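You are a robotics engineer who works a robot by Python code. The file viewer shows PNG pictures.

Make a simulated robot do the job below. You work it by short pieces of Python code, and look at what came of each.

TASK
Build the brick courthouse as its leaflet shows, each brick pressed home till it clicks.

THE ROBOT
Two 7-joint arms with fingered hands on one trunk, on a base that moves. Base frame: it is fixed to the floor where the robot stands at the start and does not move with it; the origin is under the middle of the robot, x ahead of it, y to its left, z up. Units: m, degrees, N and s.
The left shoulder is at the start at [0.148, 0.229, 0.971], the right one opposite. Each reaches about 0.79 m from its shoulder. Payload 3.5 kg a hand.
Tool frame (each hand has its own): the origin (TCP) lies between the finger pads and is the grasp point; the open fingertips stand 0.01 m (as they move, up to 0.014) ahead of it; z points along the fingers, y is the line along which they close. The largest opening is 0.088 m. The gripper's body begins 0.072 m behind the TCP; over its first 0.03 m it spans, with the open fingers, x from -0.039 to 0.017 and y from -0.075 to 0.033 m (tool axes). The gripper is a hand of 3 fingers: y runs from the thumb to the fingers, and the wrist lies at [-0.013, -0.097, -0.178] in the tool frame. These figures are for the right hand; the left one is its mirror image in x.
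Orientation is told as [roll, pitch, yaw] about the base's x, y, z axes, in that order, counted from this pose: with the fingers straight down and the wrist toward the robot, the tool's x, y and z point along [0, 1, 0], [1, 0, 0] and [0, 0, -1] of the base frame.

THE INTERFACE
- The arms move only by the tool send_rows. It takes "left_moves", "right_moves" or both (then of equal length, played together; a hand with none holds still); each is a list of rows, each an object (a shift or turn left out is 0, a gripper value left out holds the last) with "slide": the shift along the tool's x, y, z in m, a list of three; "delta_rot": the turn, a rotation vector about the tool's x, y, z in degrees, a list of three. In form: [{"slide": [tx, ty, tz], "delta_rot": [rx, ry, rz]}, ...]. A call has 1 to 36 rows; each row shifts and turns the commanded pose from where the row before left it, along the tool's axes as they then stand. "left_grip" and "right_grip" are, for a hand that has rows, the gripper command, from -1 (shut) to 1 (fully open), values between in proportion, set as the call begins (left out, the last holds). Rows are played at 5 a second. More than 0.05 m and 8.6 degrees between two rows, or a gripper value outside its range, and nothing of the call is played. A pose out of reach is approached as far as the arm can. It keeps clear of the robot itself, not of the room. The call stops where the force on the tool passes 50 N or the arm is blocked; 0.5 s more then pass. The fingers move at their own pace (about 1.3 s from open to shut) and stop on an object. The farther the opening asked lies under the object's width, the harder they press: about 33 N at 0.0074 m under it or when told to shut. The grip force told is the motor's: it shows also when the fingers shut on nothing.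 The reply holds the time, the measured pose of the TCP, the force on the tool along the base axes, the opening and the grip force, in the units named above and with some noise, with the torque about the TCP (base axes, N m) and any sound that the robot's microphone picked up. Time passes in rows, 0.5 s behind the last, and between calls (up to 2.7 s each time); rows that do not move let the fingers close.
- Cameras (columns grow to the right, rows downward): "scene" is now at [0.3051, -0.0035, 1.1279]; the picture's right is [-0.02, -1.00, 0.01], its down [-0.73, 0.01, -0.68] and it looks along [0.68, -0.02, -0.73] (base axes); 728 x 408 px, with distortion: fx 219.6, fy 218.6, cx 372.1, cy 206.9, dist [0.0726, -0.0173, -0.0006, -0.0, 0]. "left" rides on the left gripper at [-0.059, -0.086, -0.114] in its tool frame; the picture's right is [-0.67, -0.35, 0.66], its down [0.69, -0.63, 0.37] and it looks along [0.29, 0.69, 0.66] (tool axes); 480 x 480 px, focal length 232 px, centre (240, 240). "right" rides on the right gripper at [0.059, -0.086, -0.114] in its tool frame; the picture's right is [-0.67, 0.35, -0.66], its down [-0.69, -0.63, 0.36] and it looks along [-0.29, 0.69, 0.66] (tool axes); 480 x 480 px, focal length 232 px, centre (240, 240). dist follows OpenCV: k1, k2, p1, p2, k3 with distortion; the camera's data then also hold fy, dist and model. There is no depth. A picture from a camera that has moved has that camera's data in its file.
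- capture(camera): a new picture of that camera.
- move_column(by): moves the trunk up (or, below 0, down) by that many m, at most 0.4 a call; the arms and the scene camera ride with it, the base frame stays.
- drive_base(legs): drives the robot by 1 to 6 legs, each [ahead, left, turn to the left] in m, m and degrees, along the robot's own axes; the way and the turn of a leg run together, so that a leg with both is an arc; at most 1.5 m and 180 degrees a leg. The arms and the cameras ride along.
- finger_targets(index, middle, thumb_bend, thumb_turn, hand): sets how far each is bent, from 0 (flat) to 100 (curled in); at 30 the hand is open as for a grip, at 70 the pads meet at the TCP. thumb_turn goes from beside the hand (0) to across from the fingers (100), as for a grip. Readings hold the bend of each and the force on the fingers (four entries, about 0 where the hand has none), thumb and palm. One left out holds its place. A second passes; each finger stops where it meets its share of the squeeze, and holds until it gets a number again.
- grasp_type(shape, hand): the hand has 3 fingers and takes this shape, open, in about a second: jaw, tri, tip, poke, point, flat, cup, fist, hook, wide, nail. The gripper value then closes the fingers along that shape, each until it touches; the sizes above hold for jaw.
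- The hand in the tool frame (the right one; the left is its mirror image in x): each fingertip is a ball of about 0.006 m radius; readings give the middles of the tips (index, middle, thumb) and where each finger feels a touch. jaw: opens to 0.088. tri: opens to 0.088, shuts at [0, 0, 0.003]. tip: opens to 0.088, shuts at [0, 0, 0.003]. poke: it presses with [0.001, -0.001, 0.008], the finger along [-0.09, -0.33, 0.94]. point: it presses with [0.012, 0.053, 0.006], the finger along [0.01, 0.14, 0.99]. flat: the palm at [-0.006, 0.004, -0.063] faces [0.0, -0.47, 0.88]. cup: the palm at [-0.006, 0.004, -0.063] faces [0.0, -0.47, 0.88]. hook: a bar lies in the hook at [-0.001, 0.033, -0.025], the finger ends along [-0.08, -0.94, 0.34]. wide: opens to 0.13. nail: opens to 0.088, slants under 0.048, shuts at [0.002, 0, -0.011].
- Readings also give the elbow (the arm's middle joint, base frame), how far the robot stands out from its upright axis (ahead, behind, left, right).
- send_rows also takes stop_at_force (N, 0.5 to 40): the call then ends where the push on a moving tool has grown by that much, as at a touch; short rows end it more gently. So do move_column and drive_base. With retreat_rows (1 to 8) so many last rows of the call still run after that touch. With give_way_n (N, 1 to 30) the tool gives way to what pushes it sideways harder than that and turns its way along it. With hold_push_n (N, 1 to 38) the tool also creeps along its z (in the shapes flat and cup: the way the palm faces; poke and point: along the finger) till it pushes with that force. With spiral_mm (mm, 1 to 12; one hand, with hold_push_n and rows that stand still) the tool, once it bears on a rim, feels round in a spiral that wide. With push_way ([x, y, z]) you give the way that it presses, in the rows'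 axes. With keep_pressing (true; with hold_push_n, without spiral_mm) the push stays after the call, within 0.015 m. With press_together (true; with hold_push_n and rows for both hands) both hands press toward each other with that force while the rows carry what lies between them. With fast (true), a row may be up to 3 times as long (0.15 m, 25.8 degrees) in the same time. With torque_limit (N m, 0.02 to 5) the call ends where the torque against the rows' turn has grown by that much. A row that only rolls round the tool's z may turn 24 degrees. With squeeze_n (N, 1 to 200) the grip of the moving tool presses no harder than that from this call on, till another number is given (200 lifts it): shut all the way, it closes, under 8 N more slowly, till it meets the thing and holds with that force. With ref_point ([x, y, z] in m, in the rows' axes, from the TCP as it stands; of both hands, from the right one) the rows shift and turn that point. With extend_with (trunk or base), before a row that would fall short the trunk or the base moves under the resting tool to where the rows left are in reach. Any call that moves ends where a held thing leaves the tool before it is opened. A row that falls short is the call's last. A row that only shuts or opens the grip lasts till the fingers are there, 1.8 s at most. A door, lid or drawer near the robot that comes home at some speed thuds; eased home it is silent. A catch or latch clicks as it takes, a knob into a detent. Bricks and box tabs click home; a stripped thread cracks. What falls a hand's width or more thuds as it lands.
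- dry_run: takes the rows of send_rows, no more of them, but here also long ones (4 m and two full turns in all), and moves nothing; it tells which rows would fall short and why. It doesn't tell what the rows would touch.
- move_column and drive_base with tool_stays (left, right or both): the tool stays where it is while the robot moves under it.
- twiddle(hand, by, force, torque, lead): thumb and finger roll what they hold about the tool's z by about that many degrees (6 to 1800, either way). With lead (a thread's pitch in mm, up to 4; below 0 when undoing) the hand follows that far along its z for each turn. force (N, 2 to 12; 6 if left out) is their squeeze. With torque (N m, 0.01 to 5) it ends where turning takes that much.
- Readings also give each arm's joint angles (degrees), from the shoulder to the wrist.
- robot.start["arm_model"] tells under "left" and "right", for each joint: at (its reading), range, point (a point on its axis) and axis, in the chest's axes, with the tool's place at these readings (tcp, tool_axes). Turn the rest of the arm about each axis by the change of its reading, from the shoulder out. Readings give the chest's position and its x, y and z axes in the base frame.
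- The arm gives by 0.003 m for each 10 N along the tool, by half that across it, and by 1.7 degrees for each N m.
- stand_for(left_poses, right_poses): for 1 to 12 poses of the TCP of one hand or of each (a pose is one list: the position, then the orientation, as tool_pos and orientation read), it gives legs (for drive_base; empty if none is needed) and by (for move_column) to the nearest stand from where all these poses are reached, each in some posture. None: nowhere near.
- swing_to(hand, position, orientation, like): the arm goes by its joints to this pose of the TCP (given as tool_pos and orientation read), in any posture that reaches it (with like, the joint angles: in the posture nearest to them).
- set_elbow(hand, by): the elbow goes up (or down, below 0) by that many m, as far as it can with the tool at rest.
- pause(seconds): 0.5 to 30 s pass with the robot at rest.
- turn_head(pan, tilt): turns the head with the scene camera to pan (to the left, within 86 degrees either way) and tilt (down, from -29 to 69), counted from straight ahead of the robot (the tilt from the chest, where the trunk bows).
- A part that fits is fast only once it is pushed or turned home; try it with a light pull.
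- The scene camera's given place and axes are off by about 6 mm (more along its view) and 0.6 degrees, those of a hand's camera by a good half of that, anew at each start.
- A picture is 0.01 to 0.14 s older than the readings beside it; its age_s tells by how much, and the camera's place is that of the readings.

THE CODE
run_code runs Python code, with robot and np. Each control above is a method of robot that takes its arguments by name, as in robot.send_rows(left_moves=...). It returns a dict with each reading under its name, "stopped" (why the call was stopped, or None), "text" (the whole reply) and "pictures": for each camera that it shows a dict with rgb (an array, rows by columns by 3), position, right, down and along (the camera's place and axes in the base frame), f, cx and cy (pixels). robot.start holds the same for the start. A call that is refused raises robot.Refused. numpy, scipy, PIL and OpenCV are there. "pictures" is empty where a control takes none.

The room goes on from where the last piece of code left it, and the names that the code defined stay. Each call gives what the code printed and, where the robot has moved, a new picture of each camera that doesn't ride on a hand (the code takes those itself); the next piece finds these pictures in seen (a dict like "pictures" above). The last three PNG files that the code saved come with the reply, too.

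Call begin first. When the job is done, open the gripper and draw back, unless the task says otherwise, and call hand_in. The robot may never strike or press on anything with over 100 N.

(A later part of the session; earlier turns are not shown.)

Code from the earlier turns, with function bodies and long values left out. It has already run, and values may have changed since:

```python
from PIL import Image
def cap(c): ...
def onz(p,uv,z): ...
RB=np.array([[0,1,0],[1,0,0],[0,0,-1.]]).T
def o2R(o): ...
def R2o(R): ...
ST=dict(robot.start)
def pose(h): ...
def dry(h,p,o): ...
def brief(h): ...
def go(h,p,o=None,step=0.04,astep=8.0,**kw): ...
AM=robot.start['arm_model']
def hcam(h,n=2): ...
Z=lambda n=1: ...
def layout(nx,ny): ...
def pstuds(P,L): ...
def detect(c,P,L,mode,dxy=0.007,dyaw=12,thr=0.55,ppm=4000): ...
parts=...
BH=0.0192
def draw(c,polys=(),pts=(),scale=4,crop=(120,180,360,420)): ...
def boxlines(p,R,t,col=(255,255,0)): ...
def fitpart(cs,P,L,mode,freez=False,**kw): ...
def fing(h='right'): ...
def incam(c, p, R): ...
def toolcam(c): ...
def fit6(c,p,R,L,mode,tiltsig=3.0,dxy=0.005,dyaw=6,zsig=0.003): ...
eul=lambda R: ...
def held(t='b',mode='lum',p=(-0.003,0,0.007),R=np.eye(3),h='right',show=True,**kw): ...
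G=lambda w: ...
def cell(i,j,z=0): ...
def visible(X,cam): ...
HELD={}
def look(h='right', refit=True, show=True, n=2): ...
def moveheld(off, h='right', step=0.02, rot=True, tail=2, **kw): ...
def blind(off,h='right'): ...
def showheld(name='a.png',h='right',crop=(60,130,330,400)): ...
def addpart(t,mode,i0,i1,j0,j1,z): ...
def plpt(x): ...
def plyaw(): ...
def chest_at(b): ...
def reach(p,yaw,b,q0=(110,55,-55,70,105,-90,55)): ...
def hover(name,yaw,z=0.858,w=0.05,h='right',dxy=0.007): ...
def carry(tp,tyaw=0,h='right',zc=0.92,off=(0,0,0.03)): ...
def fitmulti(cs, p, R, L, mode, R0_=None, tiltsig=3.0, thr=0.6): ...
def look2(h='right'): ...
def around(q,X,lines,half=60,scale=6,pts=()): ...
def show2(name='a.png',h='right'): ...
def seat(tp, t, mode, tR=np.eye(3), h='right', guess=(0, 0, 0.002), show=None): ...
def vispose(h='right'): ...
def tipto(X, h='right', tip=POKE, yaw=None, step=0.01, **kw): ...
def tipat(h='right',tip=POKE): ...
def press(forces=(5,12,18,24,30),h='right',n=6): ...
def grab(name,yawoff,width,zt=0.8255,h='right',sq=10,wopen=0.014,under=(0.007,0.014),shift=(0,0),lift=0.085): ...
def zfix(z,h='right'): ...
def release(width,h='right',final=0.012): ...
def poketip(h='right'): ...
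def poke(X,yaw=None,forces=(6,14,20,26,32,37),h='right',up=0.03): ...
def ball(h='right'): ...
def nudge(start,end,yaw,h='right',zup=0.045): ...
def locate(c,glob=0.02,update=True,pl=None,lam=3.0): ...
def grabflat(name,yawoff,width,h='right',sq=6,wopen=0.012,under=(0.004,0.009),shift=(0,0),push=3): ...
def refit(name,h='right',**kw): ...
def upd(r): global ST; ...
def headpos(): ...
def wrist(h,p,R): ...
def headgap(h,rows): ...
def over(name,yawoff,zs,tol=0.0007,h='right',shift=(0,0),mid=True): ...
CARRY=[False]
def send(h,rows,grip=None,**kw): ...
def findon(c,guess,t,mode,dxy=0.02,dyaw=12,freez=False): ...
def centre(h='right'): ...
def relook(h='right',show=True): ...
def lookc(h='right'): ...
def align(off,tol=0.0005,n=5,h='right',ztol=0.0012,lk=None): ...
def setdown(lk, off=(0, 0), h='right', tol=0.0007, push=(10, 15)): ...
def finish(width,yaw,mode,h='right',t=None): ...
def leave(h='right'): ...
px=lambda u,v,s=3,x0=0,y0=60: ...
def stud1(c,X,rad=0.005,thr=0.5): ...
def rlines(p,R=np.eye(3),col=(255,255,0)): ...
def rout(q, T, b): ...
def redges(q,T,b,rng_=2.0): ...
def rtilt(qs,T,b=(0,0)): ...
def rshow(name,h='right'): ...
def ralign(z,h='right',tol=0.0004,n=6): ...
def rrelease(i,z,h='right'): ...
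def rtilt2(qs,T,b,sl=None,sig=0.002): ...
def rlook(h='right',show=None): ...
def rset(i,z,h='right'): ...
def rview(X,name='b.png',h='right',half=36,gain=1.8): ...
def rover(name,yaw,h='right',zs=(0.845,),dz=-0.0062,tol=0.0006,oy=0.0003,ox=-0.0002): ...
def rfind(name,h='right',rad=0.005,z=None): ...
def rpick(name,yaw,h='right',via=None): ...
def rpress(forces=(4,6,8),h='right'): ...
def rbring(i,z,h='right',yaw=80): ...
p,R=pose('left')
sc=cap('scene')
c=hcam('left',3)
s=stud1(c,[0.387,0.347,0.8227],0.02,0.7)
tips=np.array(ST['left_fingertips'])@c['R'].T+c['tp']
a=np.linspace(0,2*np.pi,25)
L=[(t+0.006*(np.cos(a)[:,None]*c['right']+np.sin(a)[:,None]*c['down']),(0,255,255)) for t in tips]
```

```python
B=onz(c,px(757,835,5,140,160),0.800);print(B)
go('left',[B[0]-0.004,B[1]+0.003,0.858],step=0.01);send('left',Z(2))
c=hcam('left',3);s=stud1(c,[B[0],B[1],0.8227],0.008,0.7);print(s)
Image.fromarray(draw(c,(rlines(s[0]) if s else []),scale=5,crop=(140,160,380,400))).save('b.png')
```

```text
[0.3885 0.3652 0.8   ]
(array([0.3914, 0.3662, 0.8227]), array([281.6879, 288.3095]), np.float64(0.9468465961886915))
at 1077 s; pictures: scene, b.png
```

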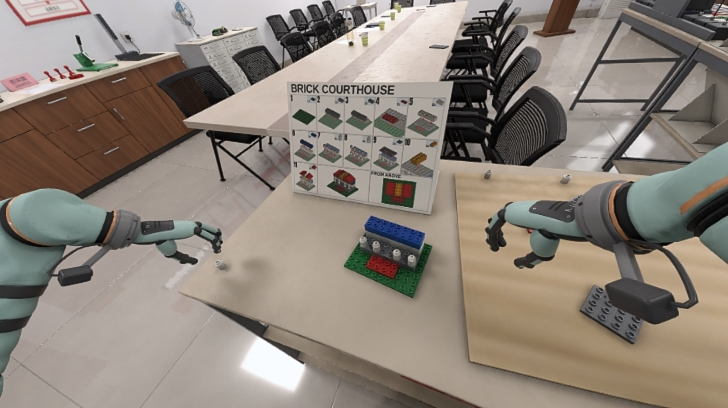

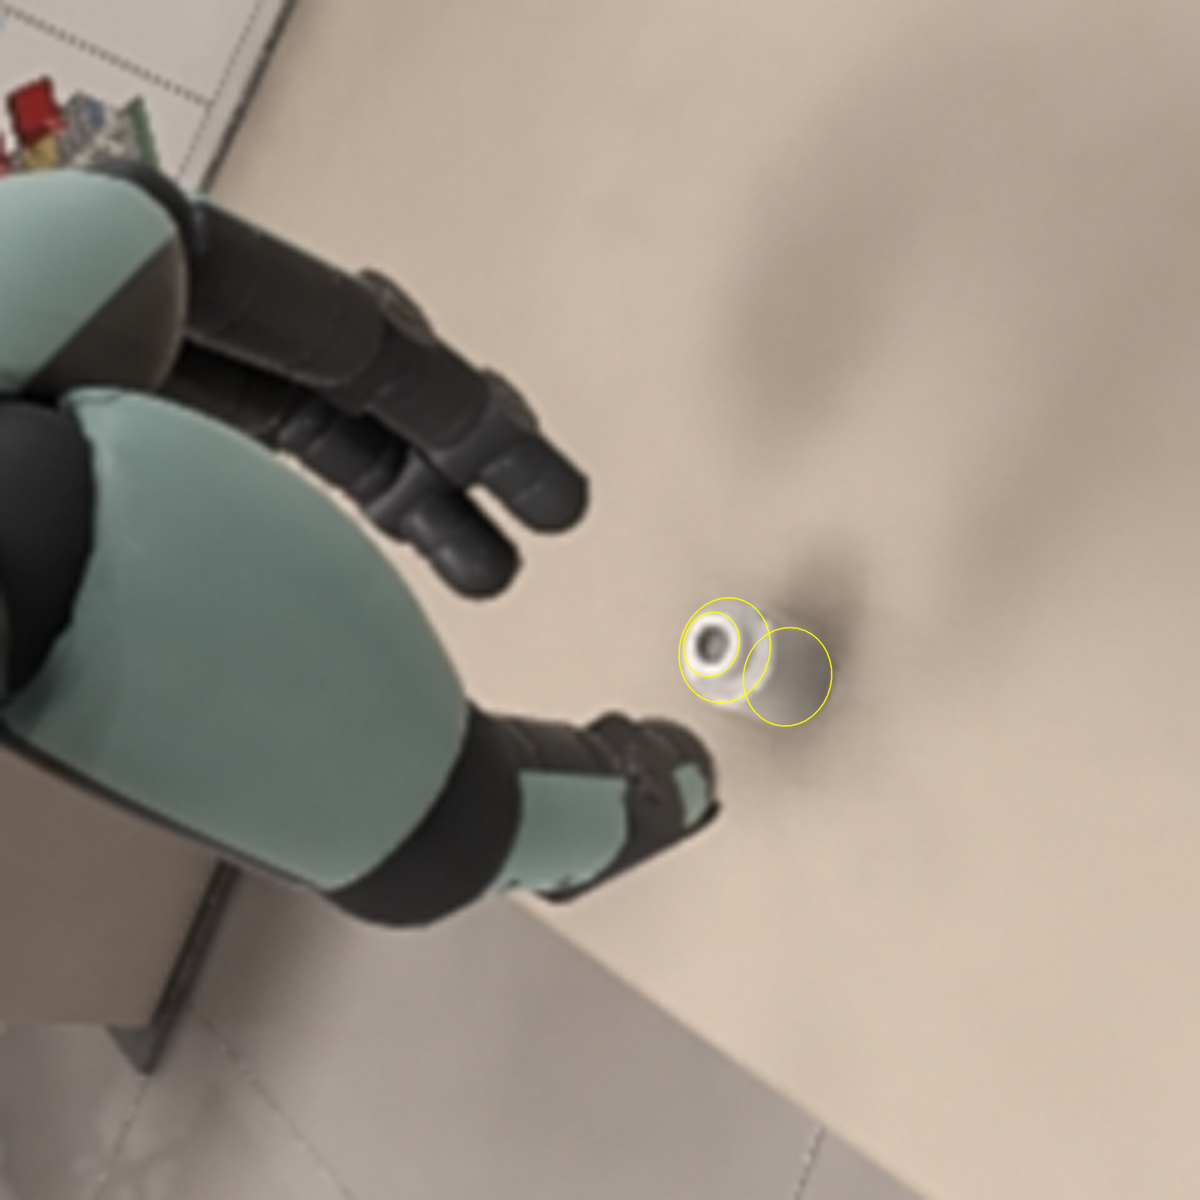

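```python
parts['R8']=('r','w',[*s[0],0])
def rtake(name,yaw,h='right',**kw):
    P=parts[name][2];sx=1 if h=='right' else -1
    for k in range(3):
        r=rover(name,yaw,h,zs=(P[2]+0.0145,) if k==0 else (),**kw)
        if r is None:return False
        p0=r[0]
        for w in (0.021,0.017,0.0135,0.009,0.004): send(h,Z(2),grip=G(w),squeeze_n=8)
        q=toolcam(hcam(h,3));s=stud1(q,p0);print('in hand',s,ST[h+'_opening'],ST[h+'_grip_force'],fing(h))
        if s is not None and -0.0036<s[0][1]*sx<0.0015 and abs(s[0][0]-0.002)<0.003:break
        print('skewed, again')
        for w in(0.0145,0.018,0.022,0.03):send(h,Z(1),grip=G(w))
        send(h,Z(1))
    else:return False
    send(h,[{'slide':[0,0,-0.003]}]*4+Z(1));q=toolcam(hcam(h,3));s=stud1(q,s[0])
    if s is None or ST[h+'_opening']<0.007:return False
    Image.fromarray(around(q,s[0]-[0,0,0.01],rlines(s[0]),40,8)).save('d.png')
    HELD[h]=dict(t='r',mode='lum',p=s[0].copy(),R=np.eye(3),name=name);CARRY[0]=True;return True
ok=rtake('R8',-20,'left');print(ok,fing('left'))
```

```text
round in hand frame [-0.3  0.2  6.4]
in hand (array([0.0014, 0.001 , 0.0064]), array([244.9662, 280.7354]), np.float64(0.945801548427221)) 0.0105 6.7 ff=[4.3, 1.1, 0.0, 0.0, 5.4, 0.0] tips=[[-0.0047, 0.0122, 0.0025], [0.0095, 0.0109, 0.0033], [-0.0002, -0.0096, 0.0015]] touch=[[-0.0038, 0.0085, 0.0031], [0.006, 0.0065, 0.0026], [0.0, -0.0061, 0.0027]]
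True ff=[4.3, 1.1, 0.0, 0.0, 5.3, 0.0] tips=[[-0.0047, 0.0122, 0.0025], [0.0095, 0.0109, 0.0033], [0.0001, -0.0106, 0.0023]] touch=[[-0.0041, 0.0079, 0.0031], [0.0055, 0.007, 0.003], [0.0004, -0.0059, 0.0024]]
at 1088 s; pictures: scene, d.png
```

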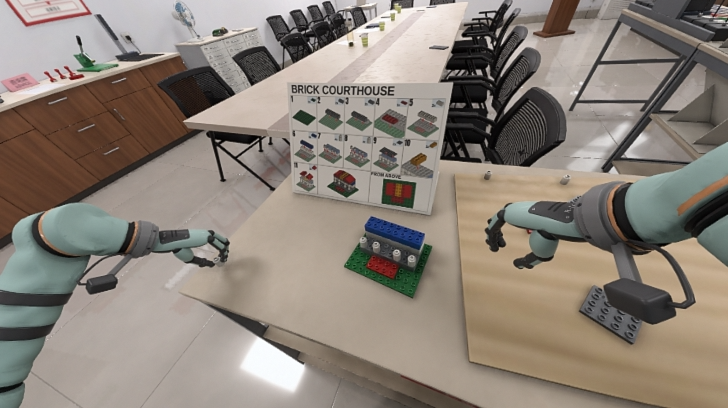

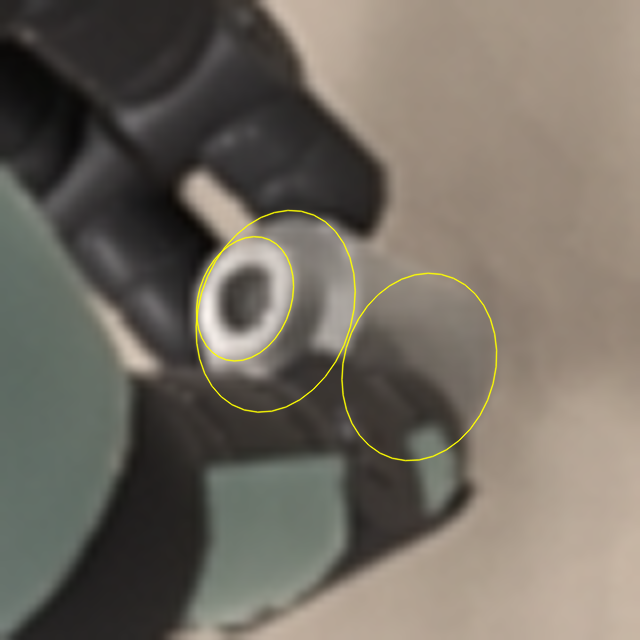

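```python
h='left';send(h,[{'slide':[0,0,-0.02]}]*5)
H=HELD[h];H['tp']=cell(1,3,3*BH);X=plpt(H['tp']);R=o2R([0,0,plyaw()-72]);p=X-(R@RB.T)@H['p']
upd(robot.grasp_type(shape='fist',hand='right'))
print(dry('right',[0.515,-0.025,0.868],[0,0,35]).split('\n')[0],dry(h,[p[0],p[1],0.92],R2o(R)).split('\n')[0])
go('right',[0.515,-0.025,0.93],[0,0,35],step=0.025,astep=5);go('right',[0.515,-0.025,0.868],step=0.02);print(brief('right'))
go(h,[0.50,0.22,0.935],[0,0,-45],step=0.03);go(h,[p[0],p[1],0.935],R,step=0.03);go(h,[p[0],p[1],p[2]+0.028],R,step=0.015);send(h,Z(1))
rlook(h);rlook(h,show='b.png')
```

```text
every row is in reach every row is in reach
right p=[ 0.5139 -0.0238  0.8656] o=[0.2, -0.2, 34.9] F=[0.0, -0.6, 0.2] M=[-0.02, 0.01, -0.01] open=0.0001 gf=0.1 j=[115.5, 28.7, -85.0, 123.2, 86.9, -97.7, 132.9] stop=None
  foot err [ 1.4 -1.3 27.2] foot-top [0.7 1.6] n=[18, 27] e=0.29 g=0.1 res 0.1 | hand [2.5 1.8 5.1] plate n=39,29 F=[0.4, -0.7, -0.2] gf=5.2
  foot err [ 1.4 -1.3 27.2] foot-top [0.7 1.6] n=[18, 27] e=0.27 g=0.1 res 0.1 | hand [2.5 1.8 5.1] plate n=38,28 F=[0.4, -0.7, -0.2] gf=5.2
at 1100 s; pictures: scene, b.png
```

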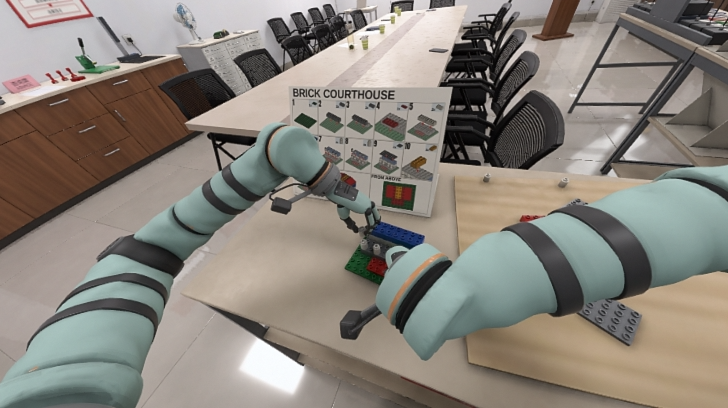

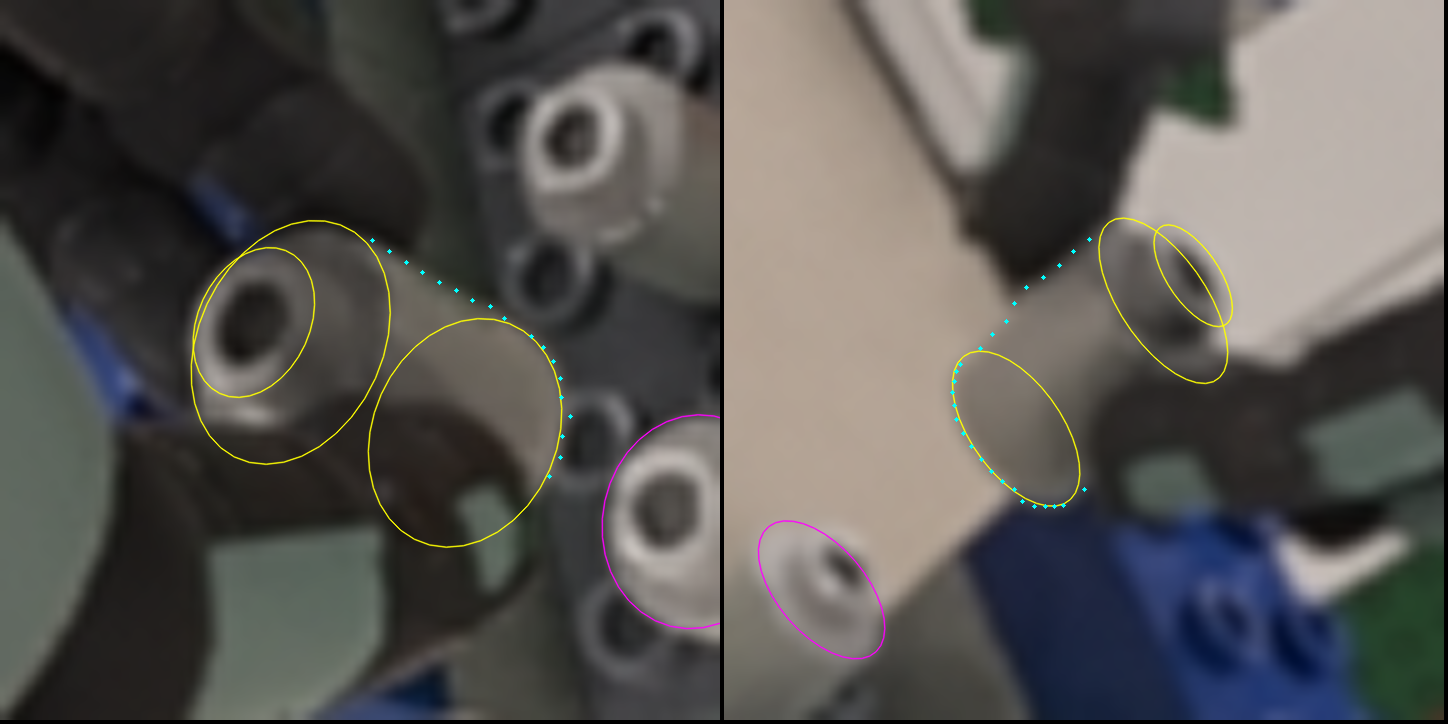

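```python
r=moveheld([0,0,0.014],h,step=0.005,rot=True,stop_at_force=3);print(r['stopped']);rlook(h,show='c.png')
print(ralign(0.0068,h));rshow('b.png',h)
```

```text
None
  foot err [-0.3 -0.4 14.3] foot-top [ 0.2 -0.6] n=[16, 26] e=0.20 g=-0.1 res 0.0 | hand [2.1 1.5 5.5] plate n=31,28 F=[0.2, -0.9, -0.1] gf=5.6
  foot err [-0.3 -0.4 14.3] foot-top [ 0.2 -0.6] n=[16, 26] e=0.22 g=-0.1 res 0.0 | hand [2.1 1.5 5.5] plate n=31,28 F=[0.2, -0.9, -0.1] gf=5.6
  foot err [0.1 0.7 6.7] foot-top [ 0.3 -0.2] n=[16, 21] e=0.29 g=-0.0 res 0.4 | hand [2.6 1.5 5. ] plate n=35,27 F=[0.9, -0.3, -0.4] gf=5.8
  foot err [-0.5 -0.2  7.3] foot-top [ 0.1 -0.8] n=[17, 25] e=0.28 g=-0.1 res 0.3 | hand [2.2 1.6 5.5] plate n=32,27 F=[-0.9, -0.2, -0.7] gf=5.6
  foot err [-0.5 -0.2  7.3] foot-top [ 0.1 -0.8] n=[18, 24] e=0.29 g=-0.1 res 0.3 | hand [2.2 1.6 5.4] plate n=34,27 F=[0.2, 0.9, 0.5] gf=5.8
  foot err [ 0.2 -0.5  6.6] foot-top [ 0.2 -0.9] n=[16, 24] e=0.33 g=-0.1 res 0.4 | hand [2.1 1.5 5.5] plate n=34,27 F=[0.0, -0.9, 0.1] gf=5.6
  foot err [0.2 0.2 6.6] foot-top [ 0.  -0.8] n=[18, 24] e=0.36 g=-0.1 res 0.6 REJECTED | hand [2.3 1.7 5.3] plate n=35,27 F=[-0.8, 0.2, -0.4] gf=5.6
True
at 1105 s; pictures: scene, c.png, b.png
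```

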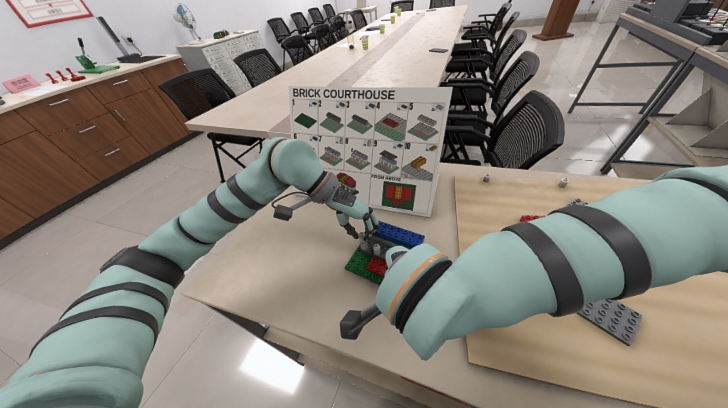

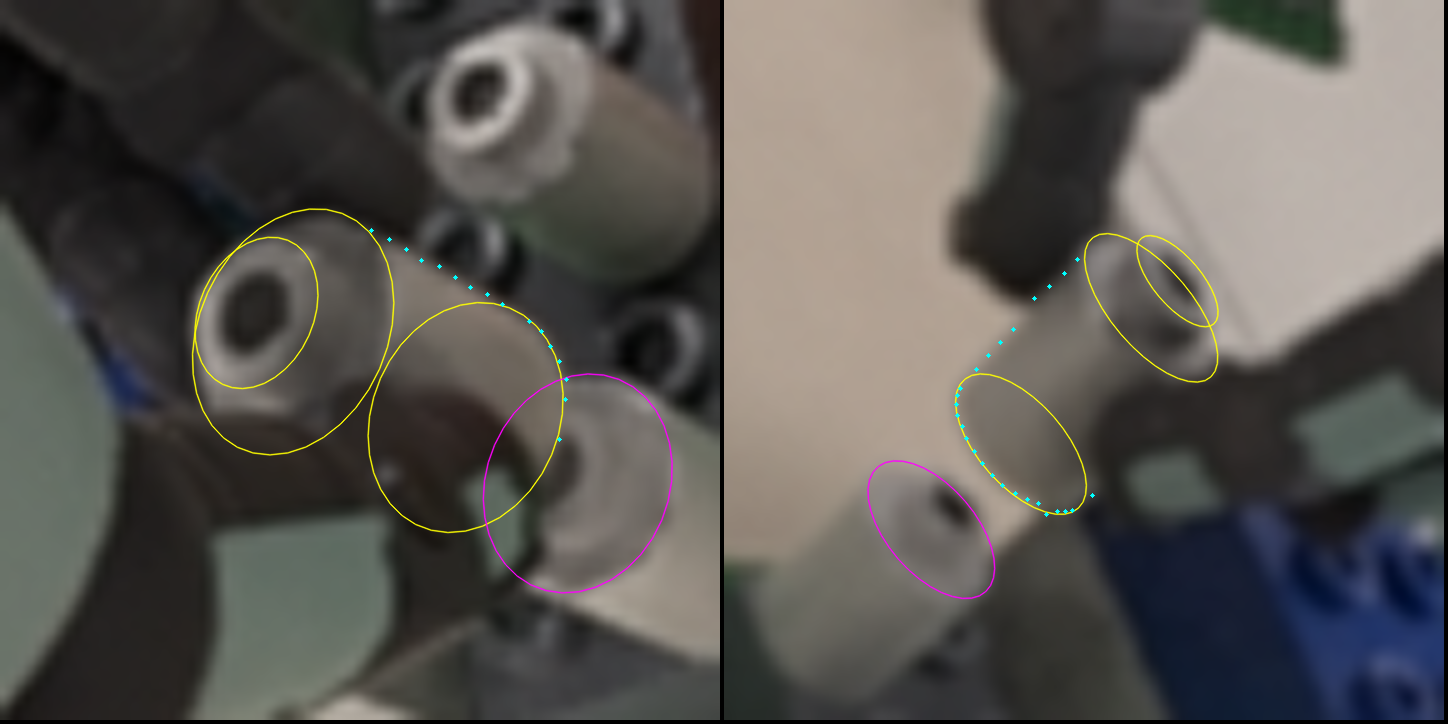

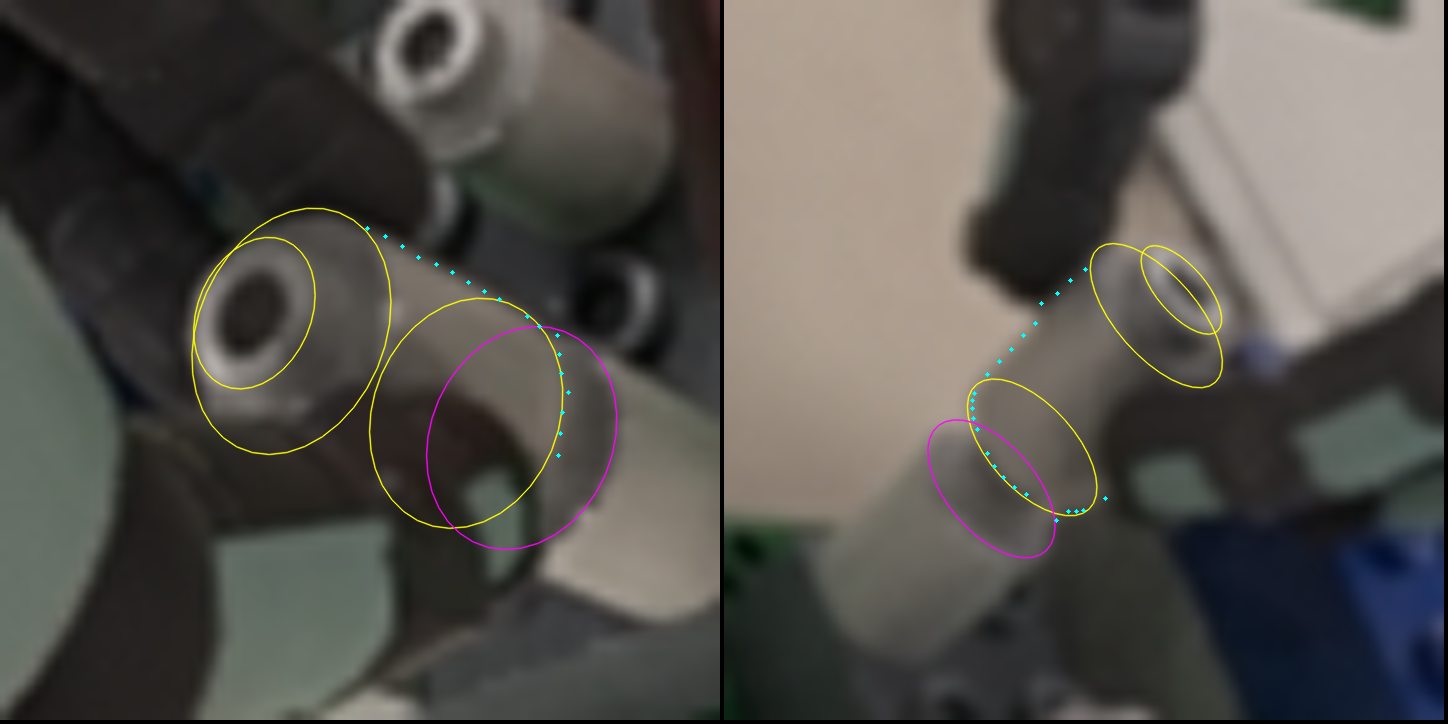

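```python
send(h,Z(6),hold_push_n=2.5);e,_=rlook(h,show='c.png');ok=False
if np.abs(e[:2]).max()<0.0008:
    ok=rpress((4,6,7.5),h);rshow('b.png',h)
print(ok,fing(h))
```

```text
foot err [-0.1  0.4  3.3] foot-top [ 0.2 -0.7] n=[17, 22] e=0.27 g=0.1 res 0.2 | hand [2.2 1.8 5.7] plate n=34,28 F=[0.1, 1.0, 3.6] gf=8.0
  foot err [ 0.2 -0.2  1.6] foot-top [ 0.4 -0.2] n=[16, 21] e=0.29 g=-0.0 res 0.4 | hand [2.3 1.6 6. ] plate n=34,27 F=[-0.6, 1.5, 3.0] gf=8.1
   >> heard: click
  foot err [ 0.1 -0.  -1.4] foot-top [-0.7  0.7] n=[15, 16] e=0.47 g=0.2 res 0.2 | hand [3.  2.4 5.3] plate n=35,26 F=[0.9, 0.5, 4.9] gf=8.2
True ff=[5.0, 2.7, 0.1, 0.0, 6.9, 0.1] tips=[[-0.0046, 0.0114, 0.0034], [0.0093, 0.0105, 0.002], [0.0006, -0.01, 0.0021]] touch=[[-0.0039, 0.0072, 0.0035], [0.006, 0.0076, 0.0021], [0.0006, -0.0066, 0.0021]]
at 1109 s; pictures: scene, c.png, b.png
```

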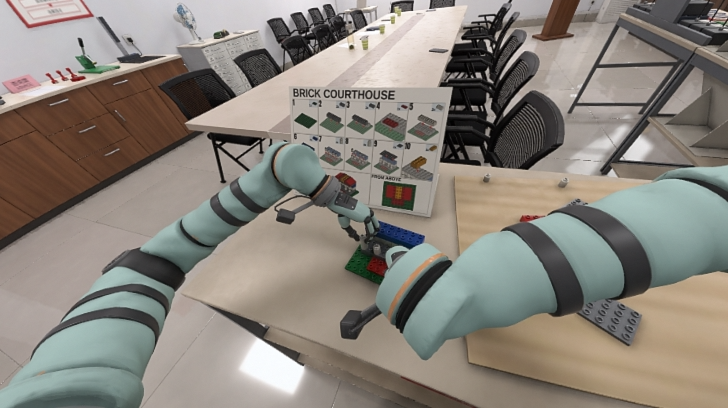

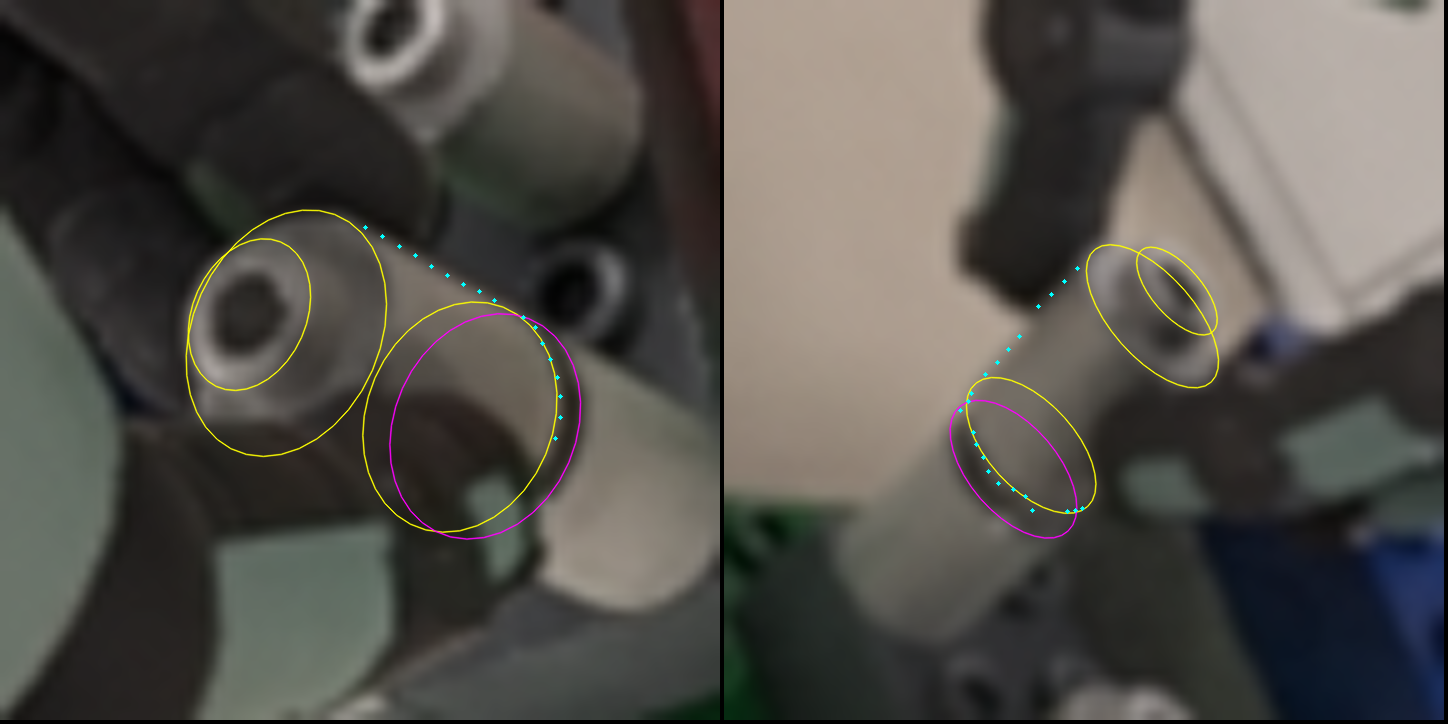

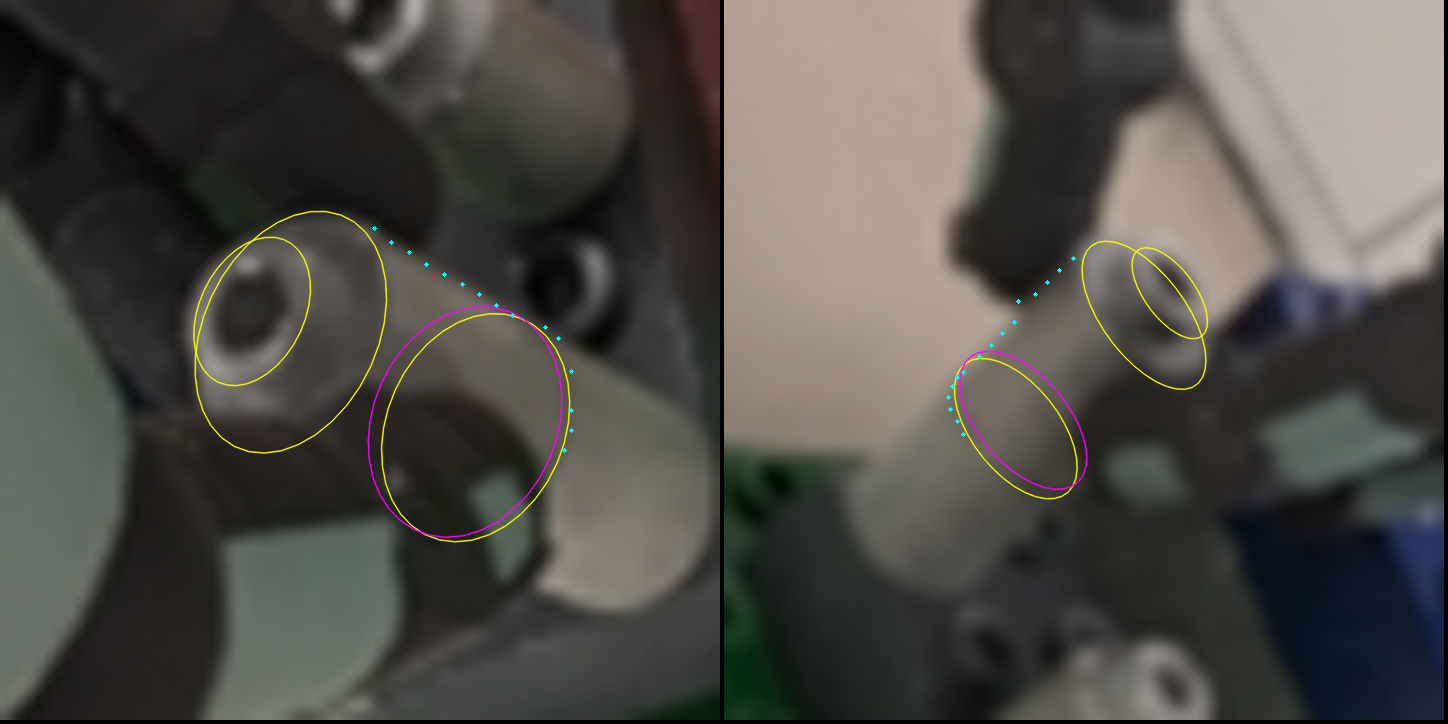

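```python
rrelease(1,3*BH,'left')
p,R=pose('left');go('left',[p[0],p[1],0.93]);go('left',[0.54,0.20,0.93],[0,0,-30],step=0.025,astep=6);upd(robot.grasp_type(shape='fist',hand='left'))
p,R=pose('right');go('right',[p[0],p[1],0.94]);go('right',[0.58,-0.2,0.94],[0,0,25]);upd(robot.grasp_type(shape='jaw',hand='right'))
ok=rpick('R7',0);print(ok)
if ok: rbring(3,3*BH,yaw=80)
```

```text
0.022 [0.1, 0.3, 0.0] [0.0, 0.0, 0.1, 0.0, 0.0, 0.1]
stands at [0.1 0.2 0. ] plate [0.586  0.0364 0.8108] 2.89
right hand would fall short: row 2, 3, 4, 5 (row 2: joint 4, 6 at its end (1 is at the shoulder); short by 0.038 m and 2.0 degrees; another posture of the arm reaches the last pose; with extend_with the robot looks for a place from which the rows are in reach)
right fingertips at the last pose, as now bent (base frame): [[0.675, -0.569, 0.897], [0.675, -0.583, 0.897], [0.58, -0.573, 0.898]]
False
at 1122 s; pictures: scene
```

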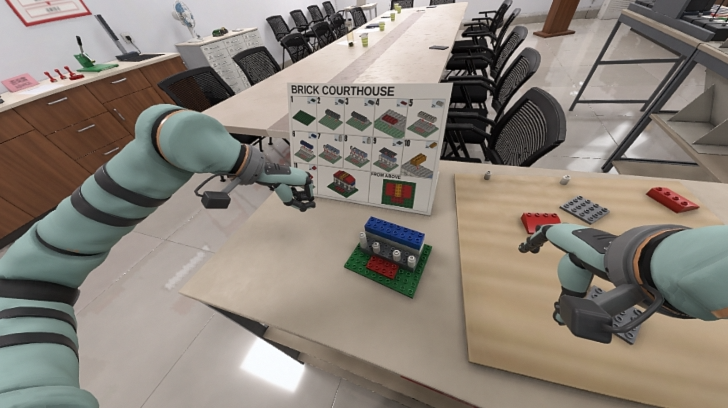

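```python
print(brief('right'))
go('right',[0.70,-0.2,0.94],[0,0,25]);go('right',[0.72,-0.42,0.94],[0,0,5])
ok=rpick('R7',0);print(ok)
if ok:
    go('right',[0.72,-0.40,0.94],[0,0,15]);rbring(3,3*BH,yaw=80)
```

```text
right p=[ 0.5804 -0.1985  0.941 ] o=[0.0, 0.2, 24.9] F=[-0.4, 0.7, 0.2] M=[0.02, 0.01, -0.02] open=0.078 gf=0.1 j=[115.8, 70.4, -77.6, 142.8, 99.7, -94.6, 119.1] stop=None
R7 [ 0.6335 -0.5726  0.8305]
round in hand frame [ 0.4 -0.2  6.3]
in hand (array([ 0.0041, -0.0014,  0.0063]), array([244.0838, 276.0185]), np.float64(0.9179365226037176)) 0.0151 7.9 ff=[4.5, 0.6, 0.1, 0.0, 4.9, 0.0] tips=[[0.0051, 0.0126, 0.0034], [-0.0101, 0.0121, 0.0027], [0.0002, -0.0104, 0.001]] touch=[[0.0028, 0.0083, 0.0028], [-0.006, 0.0076, 0.002], [-0.0007, -0.0045, 0.0024]]
True
  foot err [-0.4 -1.5 32.3] foot-top [-0.6 -0.6] n=[17, 26] e=0.21 g=0.2 res 0.1 | hand [ 2.5 -2.1  5.9] plate n=46,42 F=[0.6, 0.5, 0.3] gf=6.3
  foot err [-0.4 -1.6 32.3] foot-top [-0.6 -0.6] n=[17, 26] e=0.18 g=0.2 res 0.1 | hand [ 2.6 -2.1  5.9] plate n=46,41 F=[0.6, 0.5, 0.3] gf=6.3
at 1149 s; pictures: scene, b.png
```

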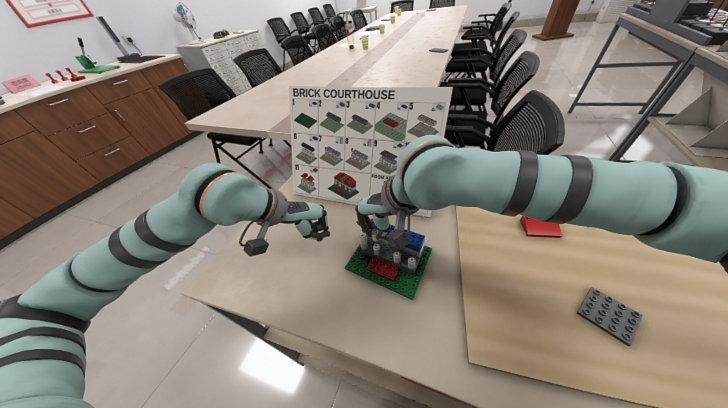

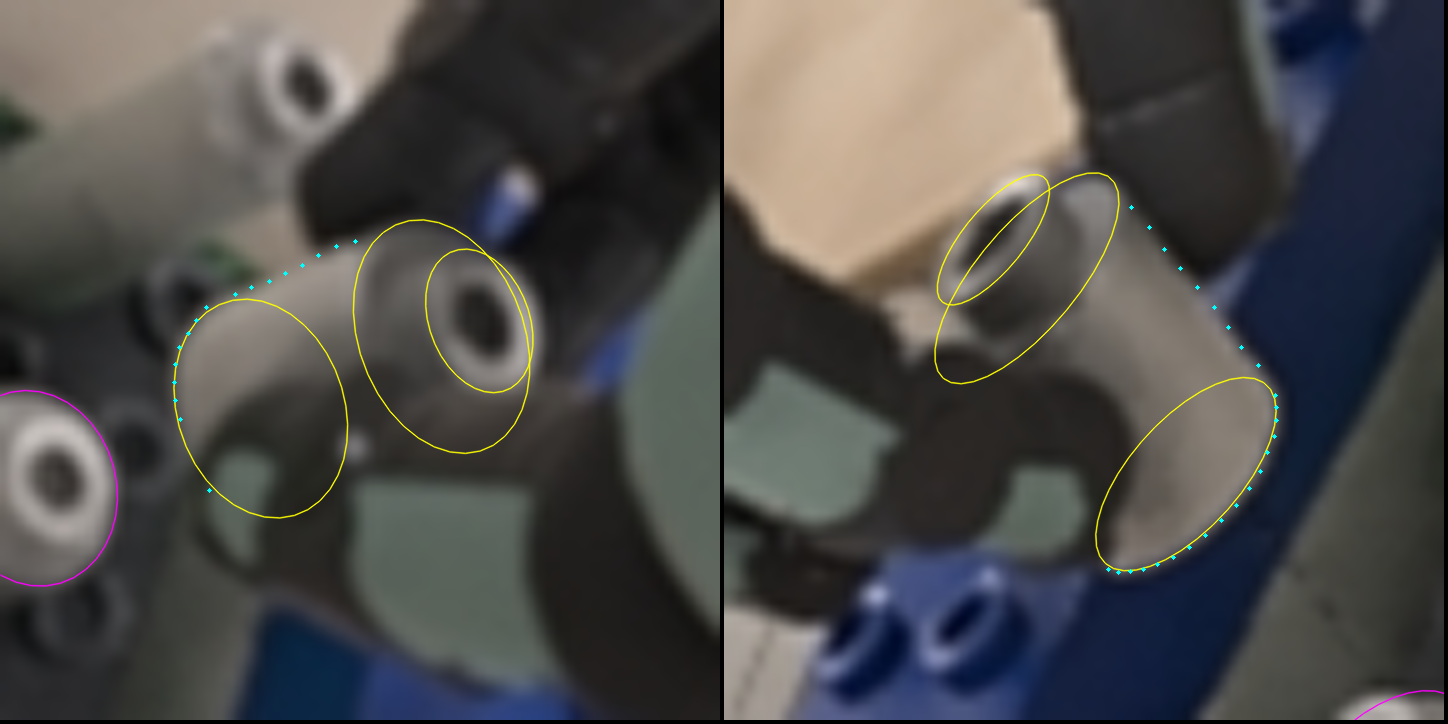

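```python
def rset(i,z,h='right'):
    H=HELD[h];rot=0.0006<np.linalg.norm(H['b'])<0.0035
    r=moveheld([0,0,0.013],h,step=0.005,rot=rot,stop_at_force=3)
    if r['stopped']:print('touched early');rlook(h,'b.png');return False
    if not ralign(0.0066,h):print('not aligned');rshow('b.png',h);return False
    for k in range(2):
        r=send(h,Z(6),hold_push_n=2.5);e,_=rlook(h)
        if np.abs(e[:2]).max()<0.0008 or 'click' in r['text']:break
        send(h,[{'slide':[0,0,-0.0015]}]*2+Z(1));ralign(0.0066,h)
    else: rshow('b.png',h);return False
    ok='click' in r['text'] or rpress((4,6,7.5),h);rshow('b.png',h)
    if ok and H['pp'][2]-z<0.0008: rrelease(i,z,h)
    return ok
print(rset(3,3*BH))
```

```text
foot err [ 0.9  1.4 13.1] foot-top [0.4 0.1] n=[16, 21] e=0.25 g=0.1 res 0.1 | hand [ 2.4 -1.9  6.2] plate n=46,40 F=[-0.5, -0.6, 0.4] gf=7.1
  foot err [1.4 0.2 6.9] foot-top [0.4 0.1] n=[16, 21] e=0.28 g=0.1 res 0.0 | hand [ 2.4 -1.9  6.2] plate n=43,41 F=[-0.8, 0.7, -0.2] gf=6.5
  foot err [-0.1 -0.1  6.5] foot-top [1.5 0.1] n=[15, 18] e=0.19 g=0.1 res 0.0 | hand [ 2.1 -1.1  6.4] plate n=43,41 F=[0.1, 0.2, 0.8] gf=5.7
  foot err [0.1 0.1 2.6] foot-top [1.6 0.5] n=[14, 20] e=0.17 g=0.2 res 0.1 | hand [ 2.1 -1.3  6.7] plate n=43,42 F=[-0.4, 0.5, 2.2] gf=7.4
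  foot err [0.2 0.1 1.8] foot-top [0.5 0.2] n=[13, 22] e=0.26 g=0.1 res 0.1 | hand [ 2.3 -1.8  7. ] plate n=43,36 F=[-1.3, -1.1, 2.1] gf=8.3
   >> heard: click
  foot err [-0.2  0.1 -0.7] foot-top [-0.5 -0.2] n=[16, 18] e=0.41 g=0.1 res 0.1 | hand [ 2.6 -2.5  7.1] plate n=43,39 F=[0.5, -0.4, 5.4] gf=7.8
0.0206 [0.2, -0.3, 0.2] [0.7, 0.1, 0.0, 0.1, 0.0, 0.0]
stands at [ 0.2 -0.2  0. ] plate [0.5861 0.0371 0.8096] 2.67
True
at 1162 s; pictures: scene, b.png
```

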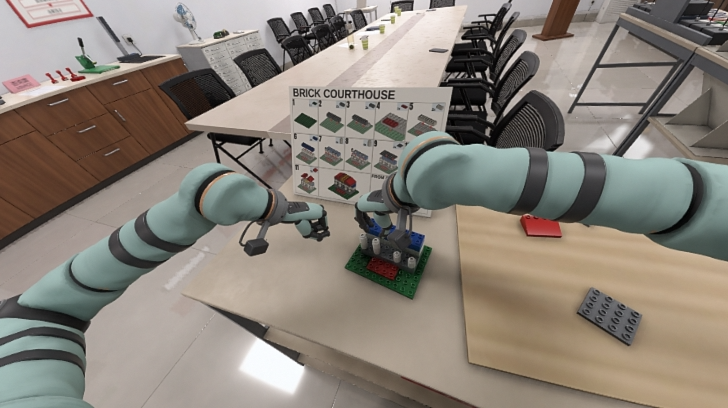

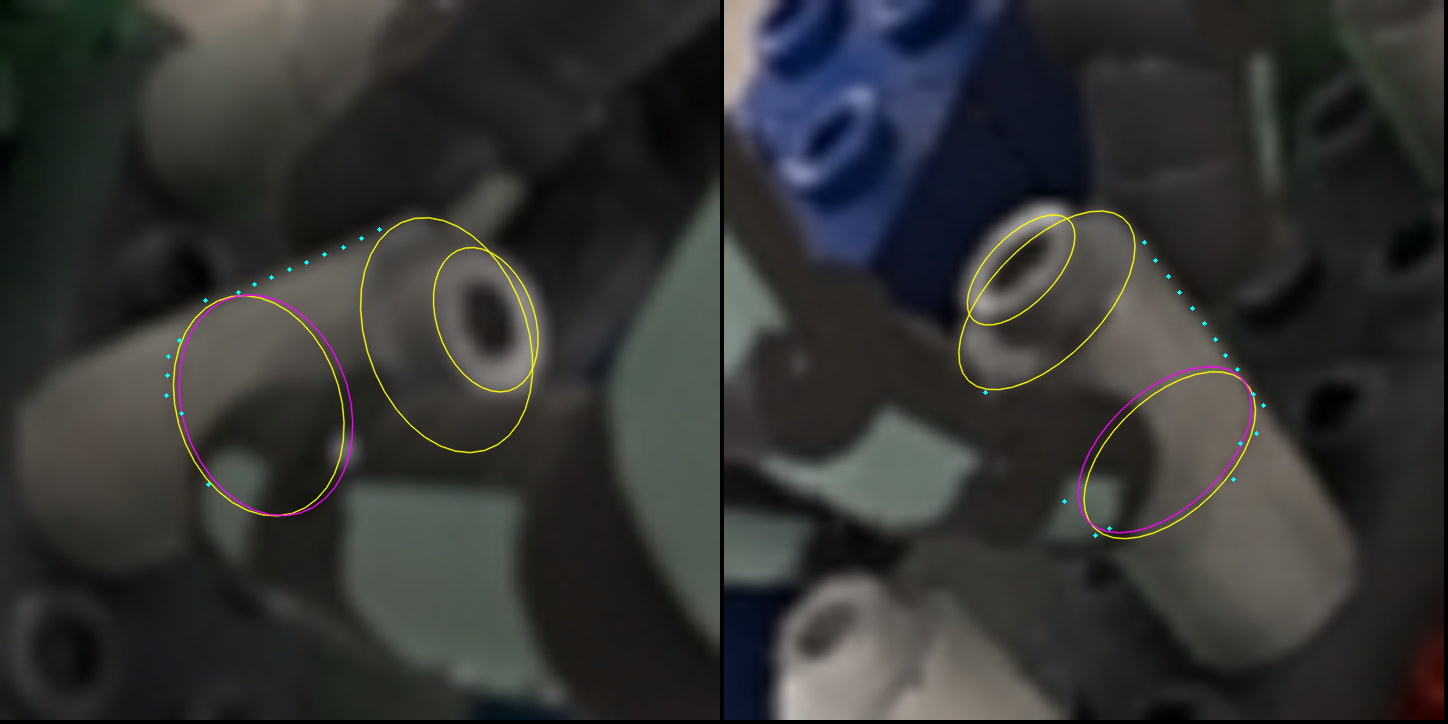

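```python
p,R=pose('right');go('right',[p[0],p[1],0.95]);go('right',[0.76,-0.15,0.95],[0,0,35])
p,R=pose('left');go('left',[p[0]+0.02,p[1]+0.04,0.93],[0,0,-35])
r=upd(robot.move_column(by=-0.08,tool_stays='both'));print(r['stopped'],ST['chest position'],brief('right'),brief('left'))
for nm in('R2','R5','S2'):
    P=parts[nm][2];o=[]
    for y in(-20,0,15,30,45):
        t=dry('right',[P[0],P[1],0.824],[0,0,y]);t2=dry('right',[P[0],P[1],0.91],[0,0,y]);o.append(('ok' if 'every' in t else t.split('short by')[1][:8])+'/'+('ok' if 'every' in t2 else t2.split('short by')[1][:8]))
    print(nm,o)
```

```text
None [0.2399, -0.1711, 0.952] right p=[ 0.7603 -0.1488  0.9522] o=[0.1, -0.2, 34.9] F=[-0.3, 1.2, 1.3] M=[0.01, -0.01, 0.04] open=0.0237 gf=0.1 j=[125.9, 65.7, -70.4, 102.6, 112.2, -89.5, 73.1] stop=None left p=[0.5476 0.2164 0.9309] o=[-0.1, -0.3, -35.0] F=[0.0, -0.4, -0.4] M=[-0.02, 0.01, 0.01] open=0.0 gf=0.1 j=[39.5, 90.6, 22.1, 115.8, -101.6, 102.5, 143.4] stop=None
R2 ['ok/ 0.012 m', 'ok/ok', 'ok/ok', 'ok/ok', 'ok/ok']
R5 ['ok/ok', 'ok/ok', 'ok/ok', 'ok/ok', 'ok/ 0.007 m']
S2 ['ok/ok', 'ok/ok', 'ok/ok', 'ok/ok', ' 0.01 m / 0.025 m']
at 1168 s; pictures: scene
```

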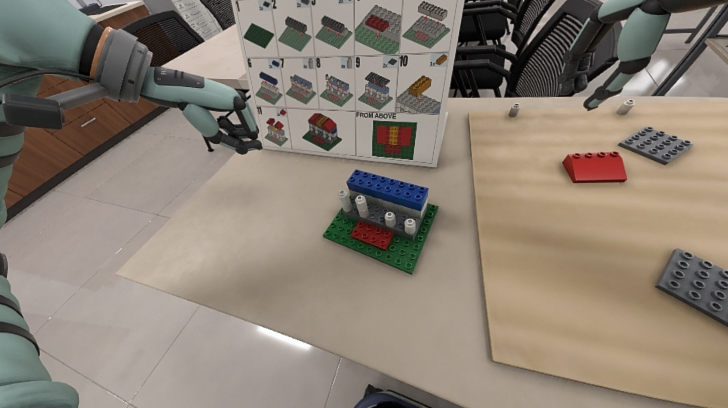

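```python
ok=rpick('R2',15);print(ok)
if ok:
    go('right',[0.76,-0.15,0.94],[0,0,35])
    r=upd(robot.move_column(by=0.08,tool_stays='both'));print(r['stopped'],ST['chest position'],brief('right'),brief('left'))
    rbring(6,3*BH,yaw=75)
```

```text
R2 [ 0.9415 -0.0926  0.8305]
round in hand frame [ 0.7 -0.5  6.4]
in hand (array([ 0.0029, -0.0019,  0.0064]), array([244.0934, 277.7717]), np.float64(0.9377986024811006)) 0.0102 6.8 ff=[4.6, 2.0, 0.1, 0.0, 6.1, 0.0] tips=[[0.005, 0.0117, 0.003], [-0.0099, 0.011, 0.0028], [-0.0001, -0.0099, 0.0018]] touch=[[0.0031, 0.0089, 0.0024], [-0.0074, 0.0082, 0.0027], [-0.0012, -0.0061, 0.0022]]
True
None [0.2003, -0.1791, 1.0465] right p=[ 0.7617 -0.1492  0.9372] o=[-0.1, -0.2, 34.9] F=[-0.5, -0.8, 0.3] M=[-0.05, -0.02, -0.01] open=0.0088 gf=8.2 j=[105.1, 59.3, -73.9, 100.4, 94.5, -75.4, 69.1] stop=None left p=[0.5483 0.2155 0.9295] o=[-0.2, -0.2, -35.0] F=[0.5, -0.3, 0.4] M=[0.0, 0.0, 0.01] open=0.0 gf=0.0 j=[33.3, 79.5, 5.5, 116.0, -110.8, 92.1, 142.6] stop=None
  foot err [-0.1 -1.7 29.7] foot-top [-0.9 -1.6] n=[16, 27] e=0.27 g=0.1 res 0.2 | hand [ 3.  -2.9  6.7] plate n=41,32 F=[1.1, 0.5, -0.3] gf=5.7
  foot err [-0.1 -1.8 29.7] foot-top [-1.  -1.7] n=[17, 27] e=0.30 g=0.2 res 0.2 | hand [ 3.  -2.9  6.7] plate n=41,31 F=[1.1, 0.5, -0.3] gf=5.7
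at 1194 s; pictures: scene, b.png
```

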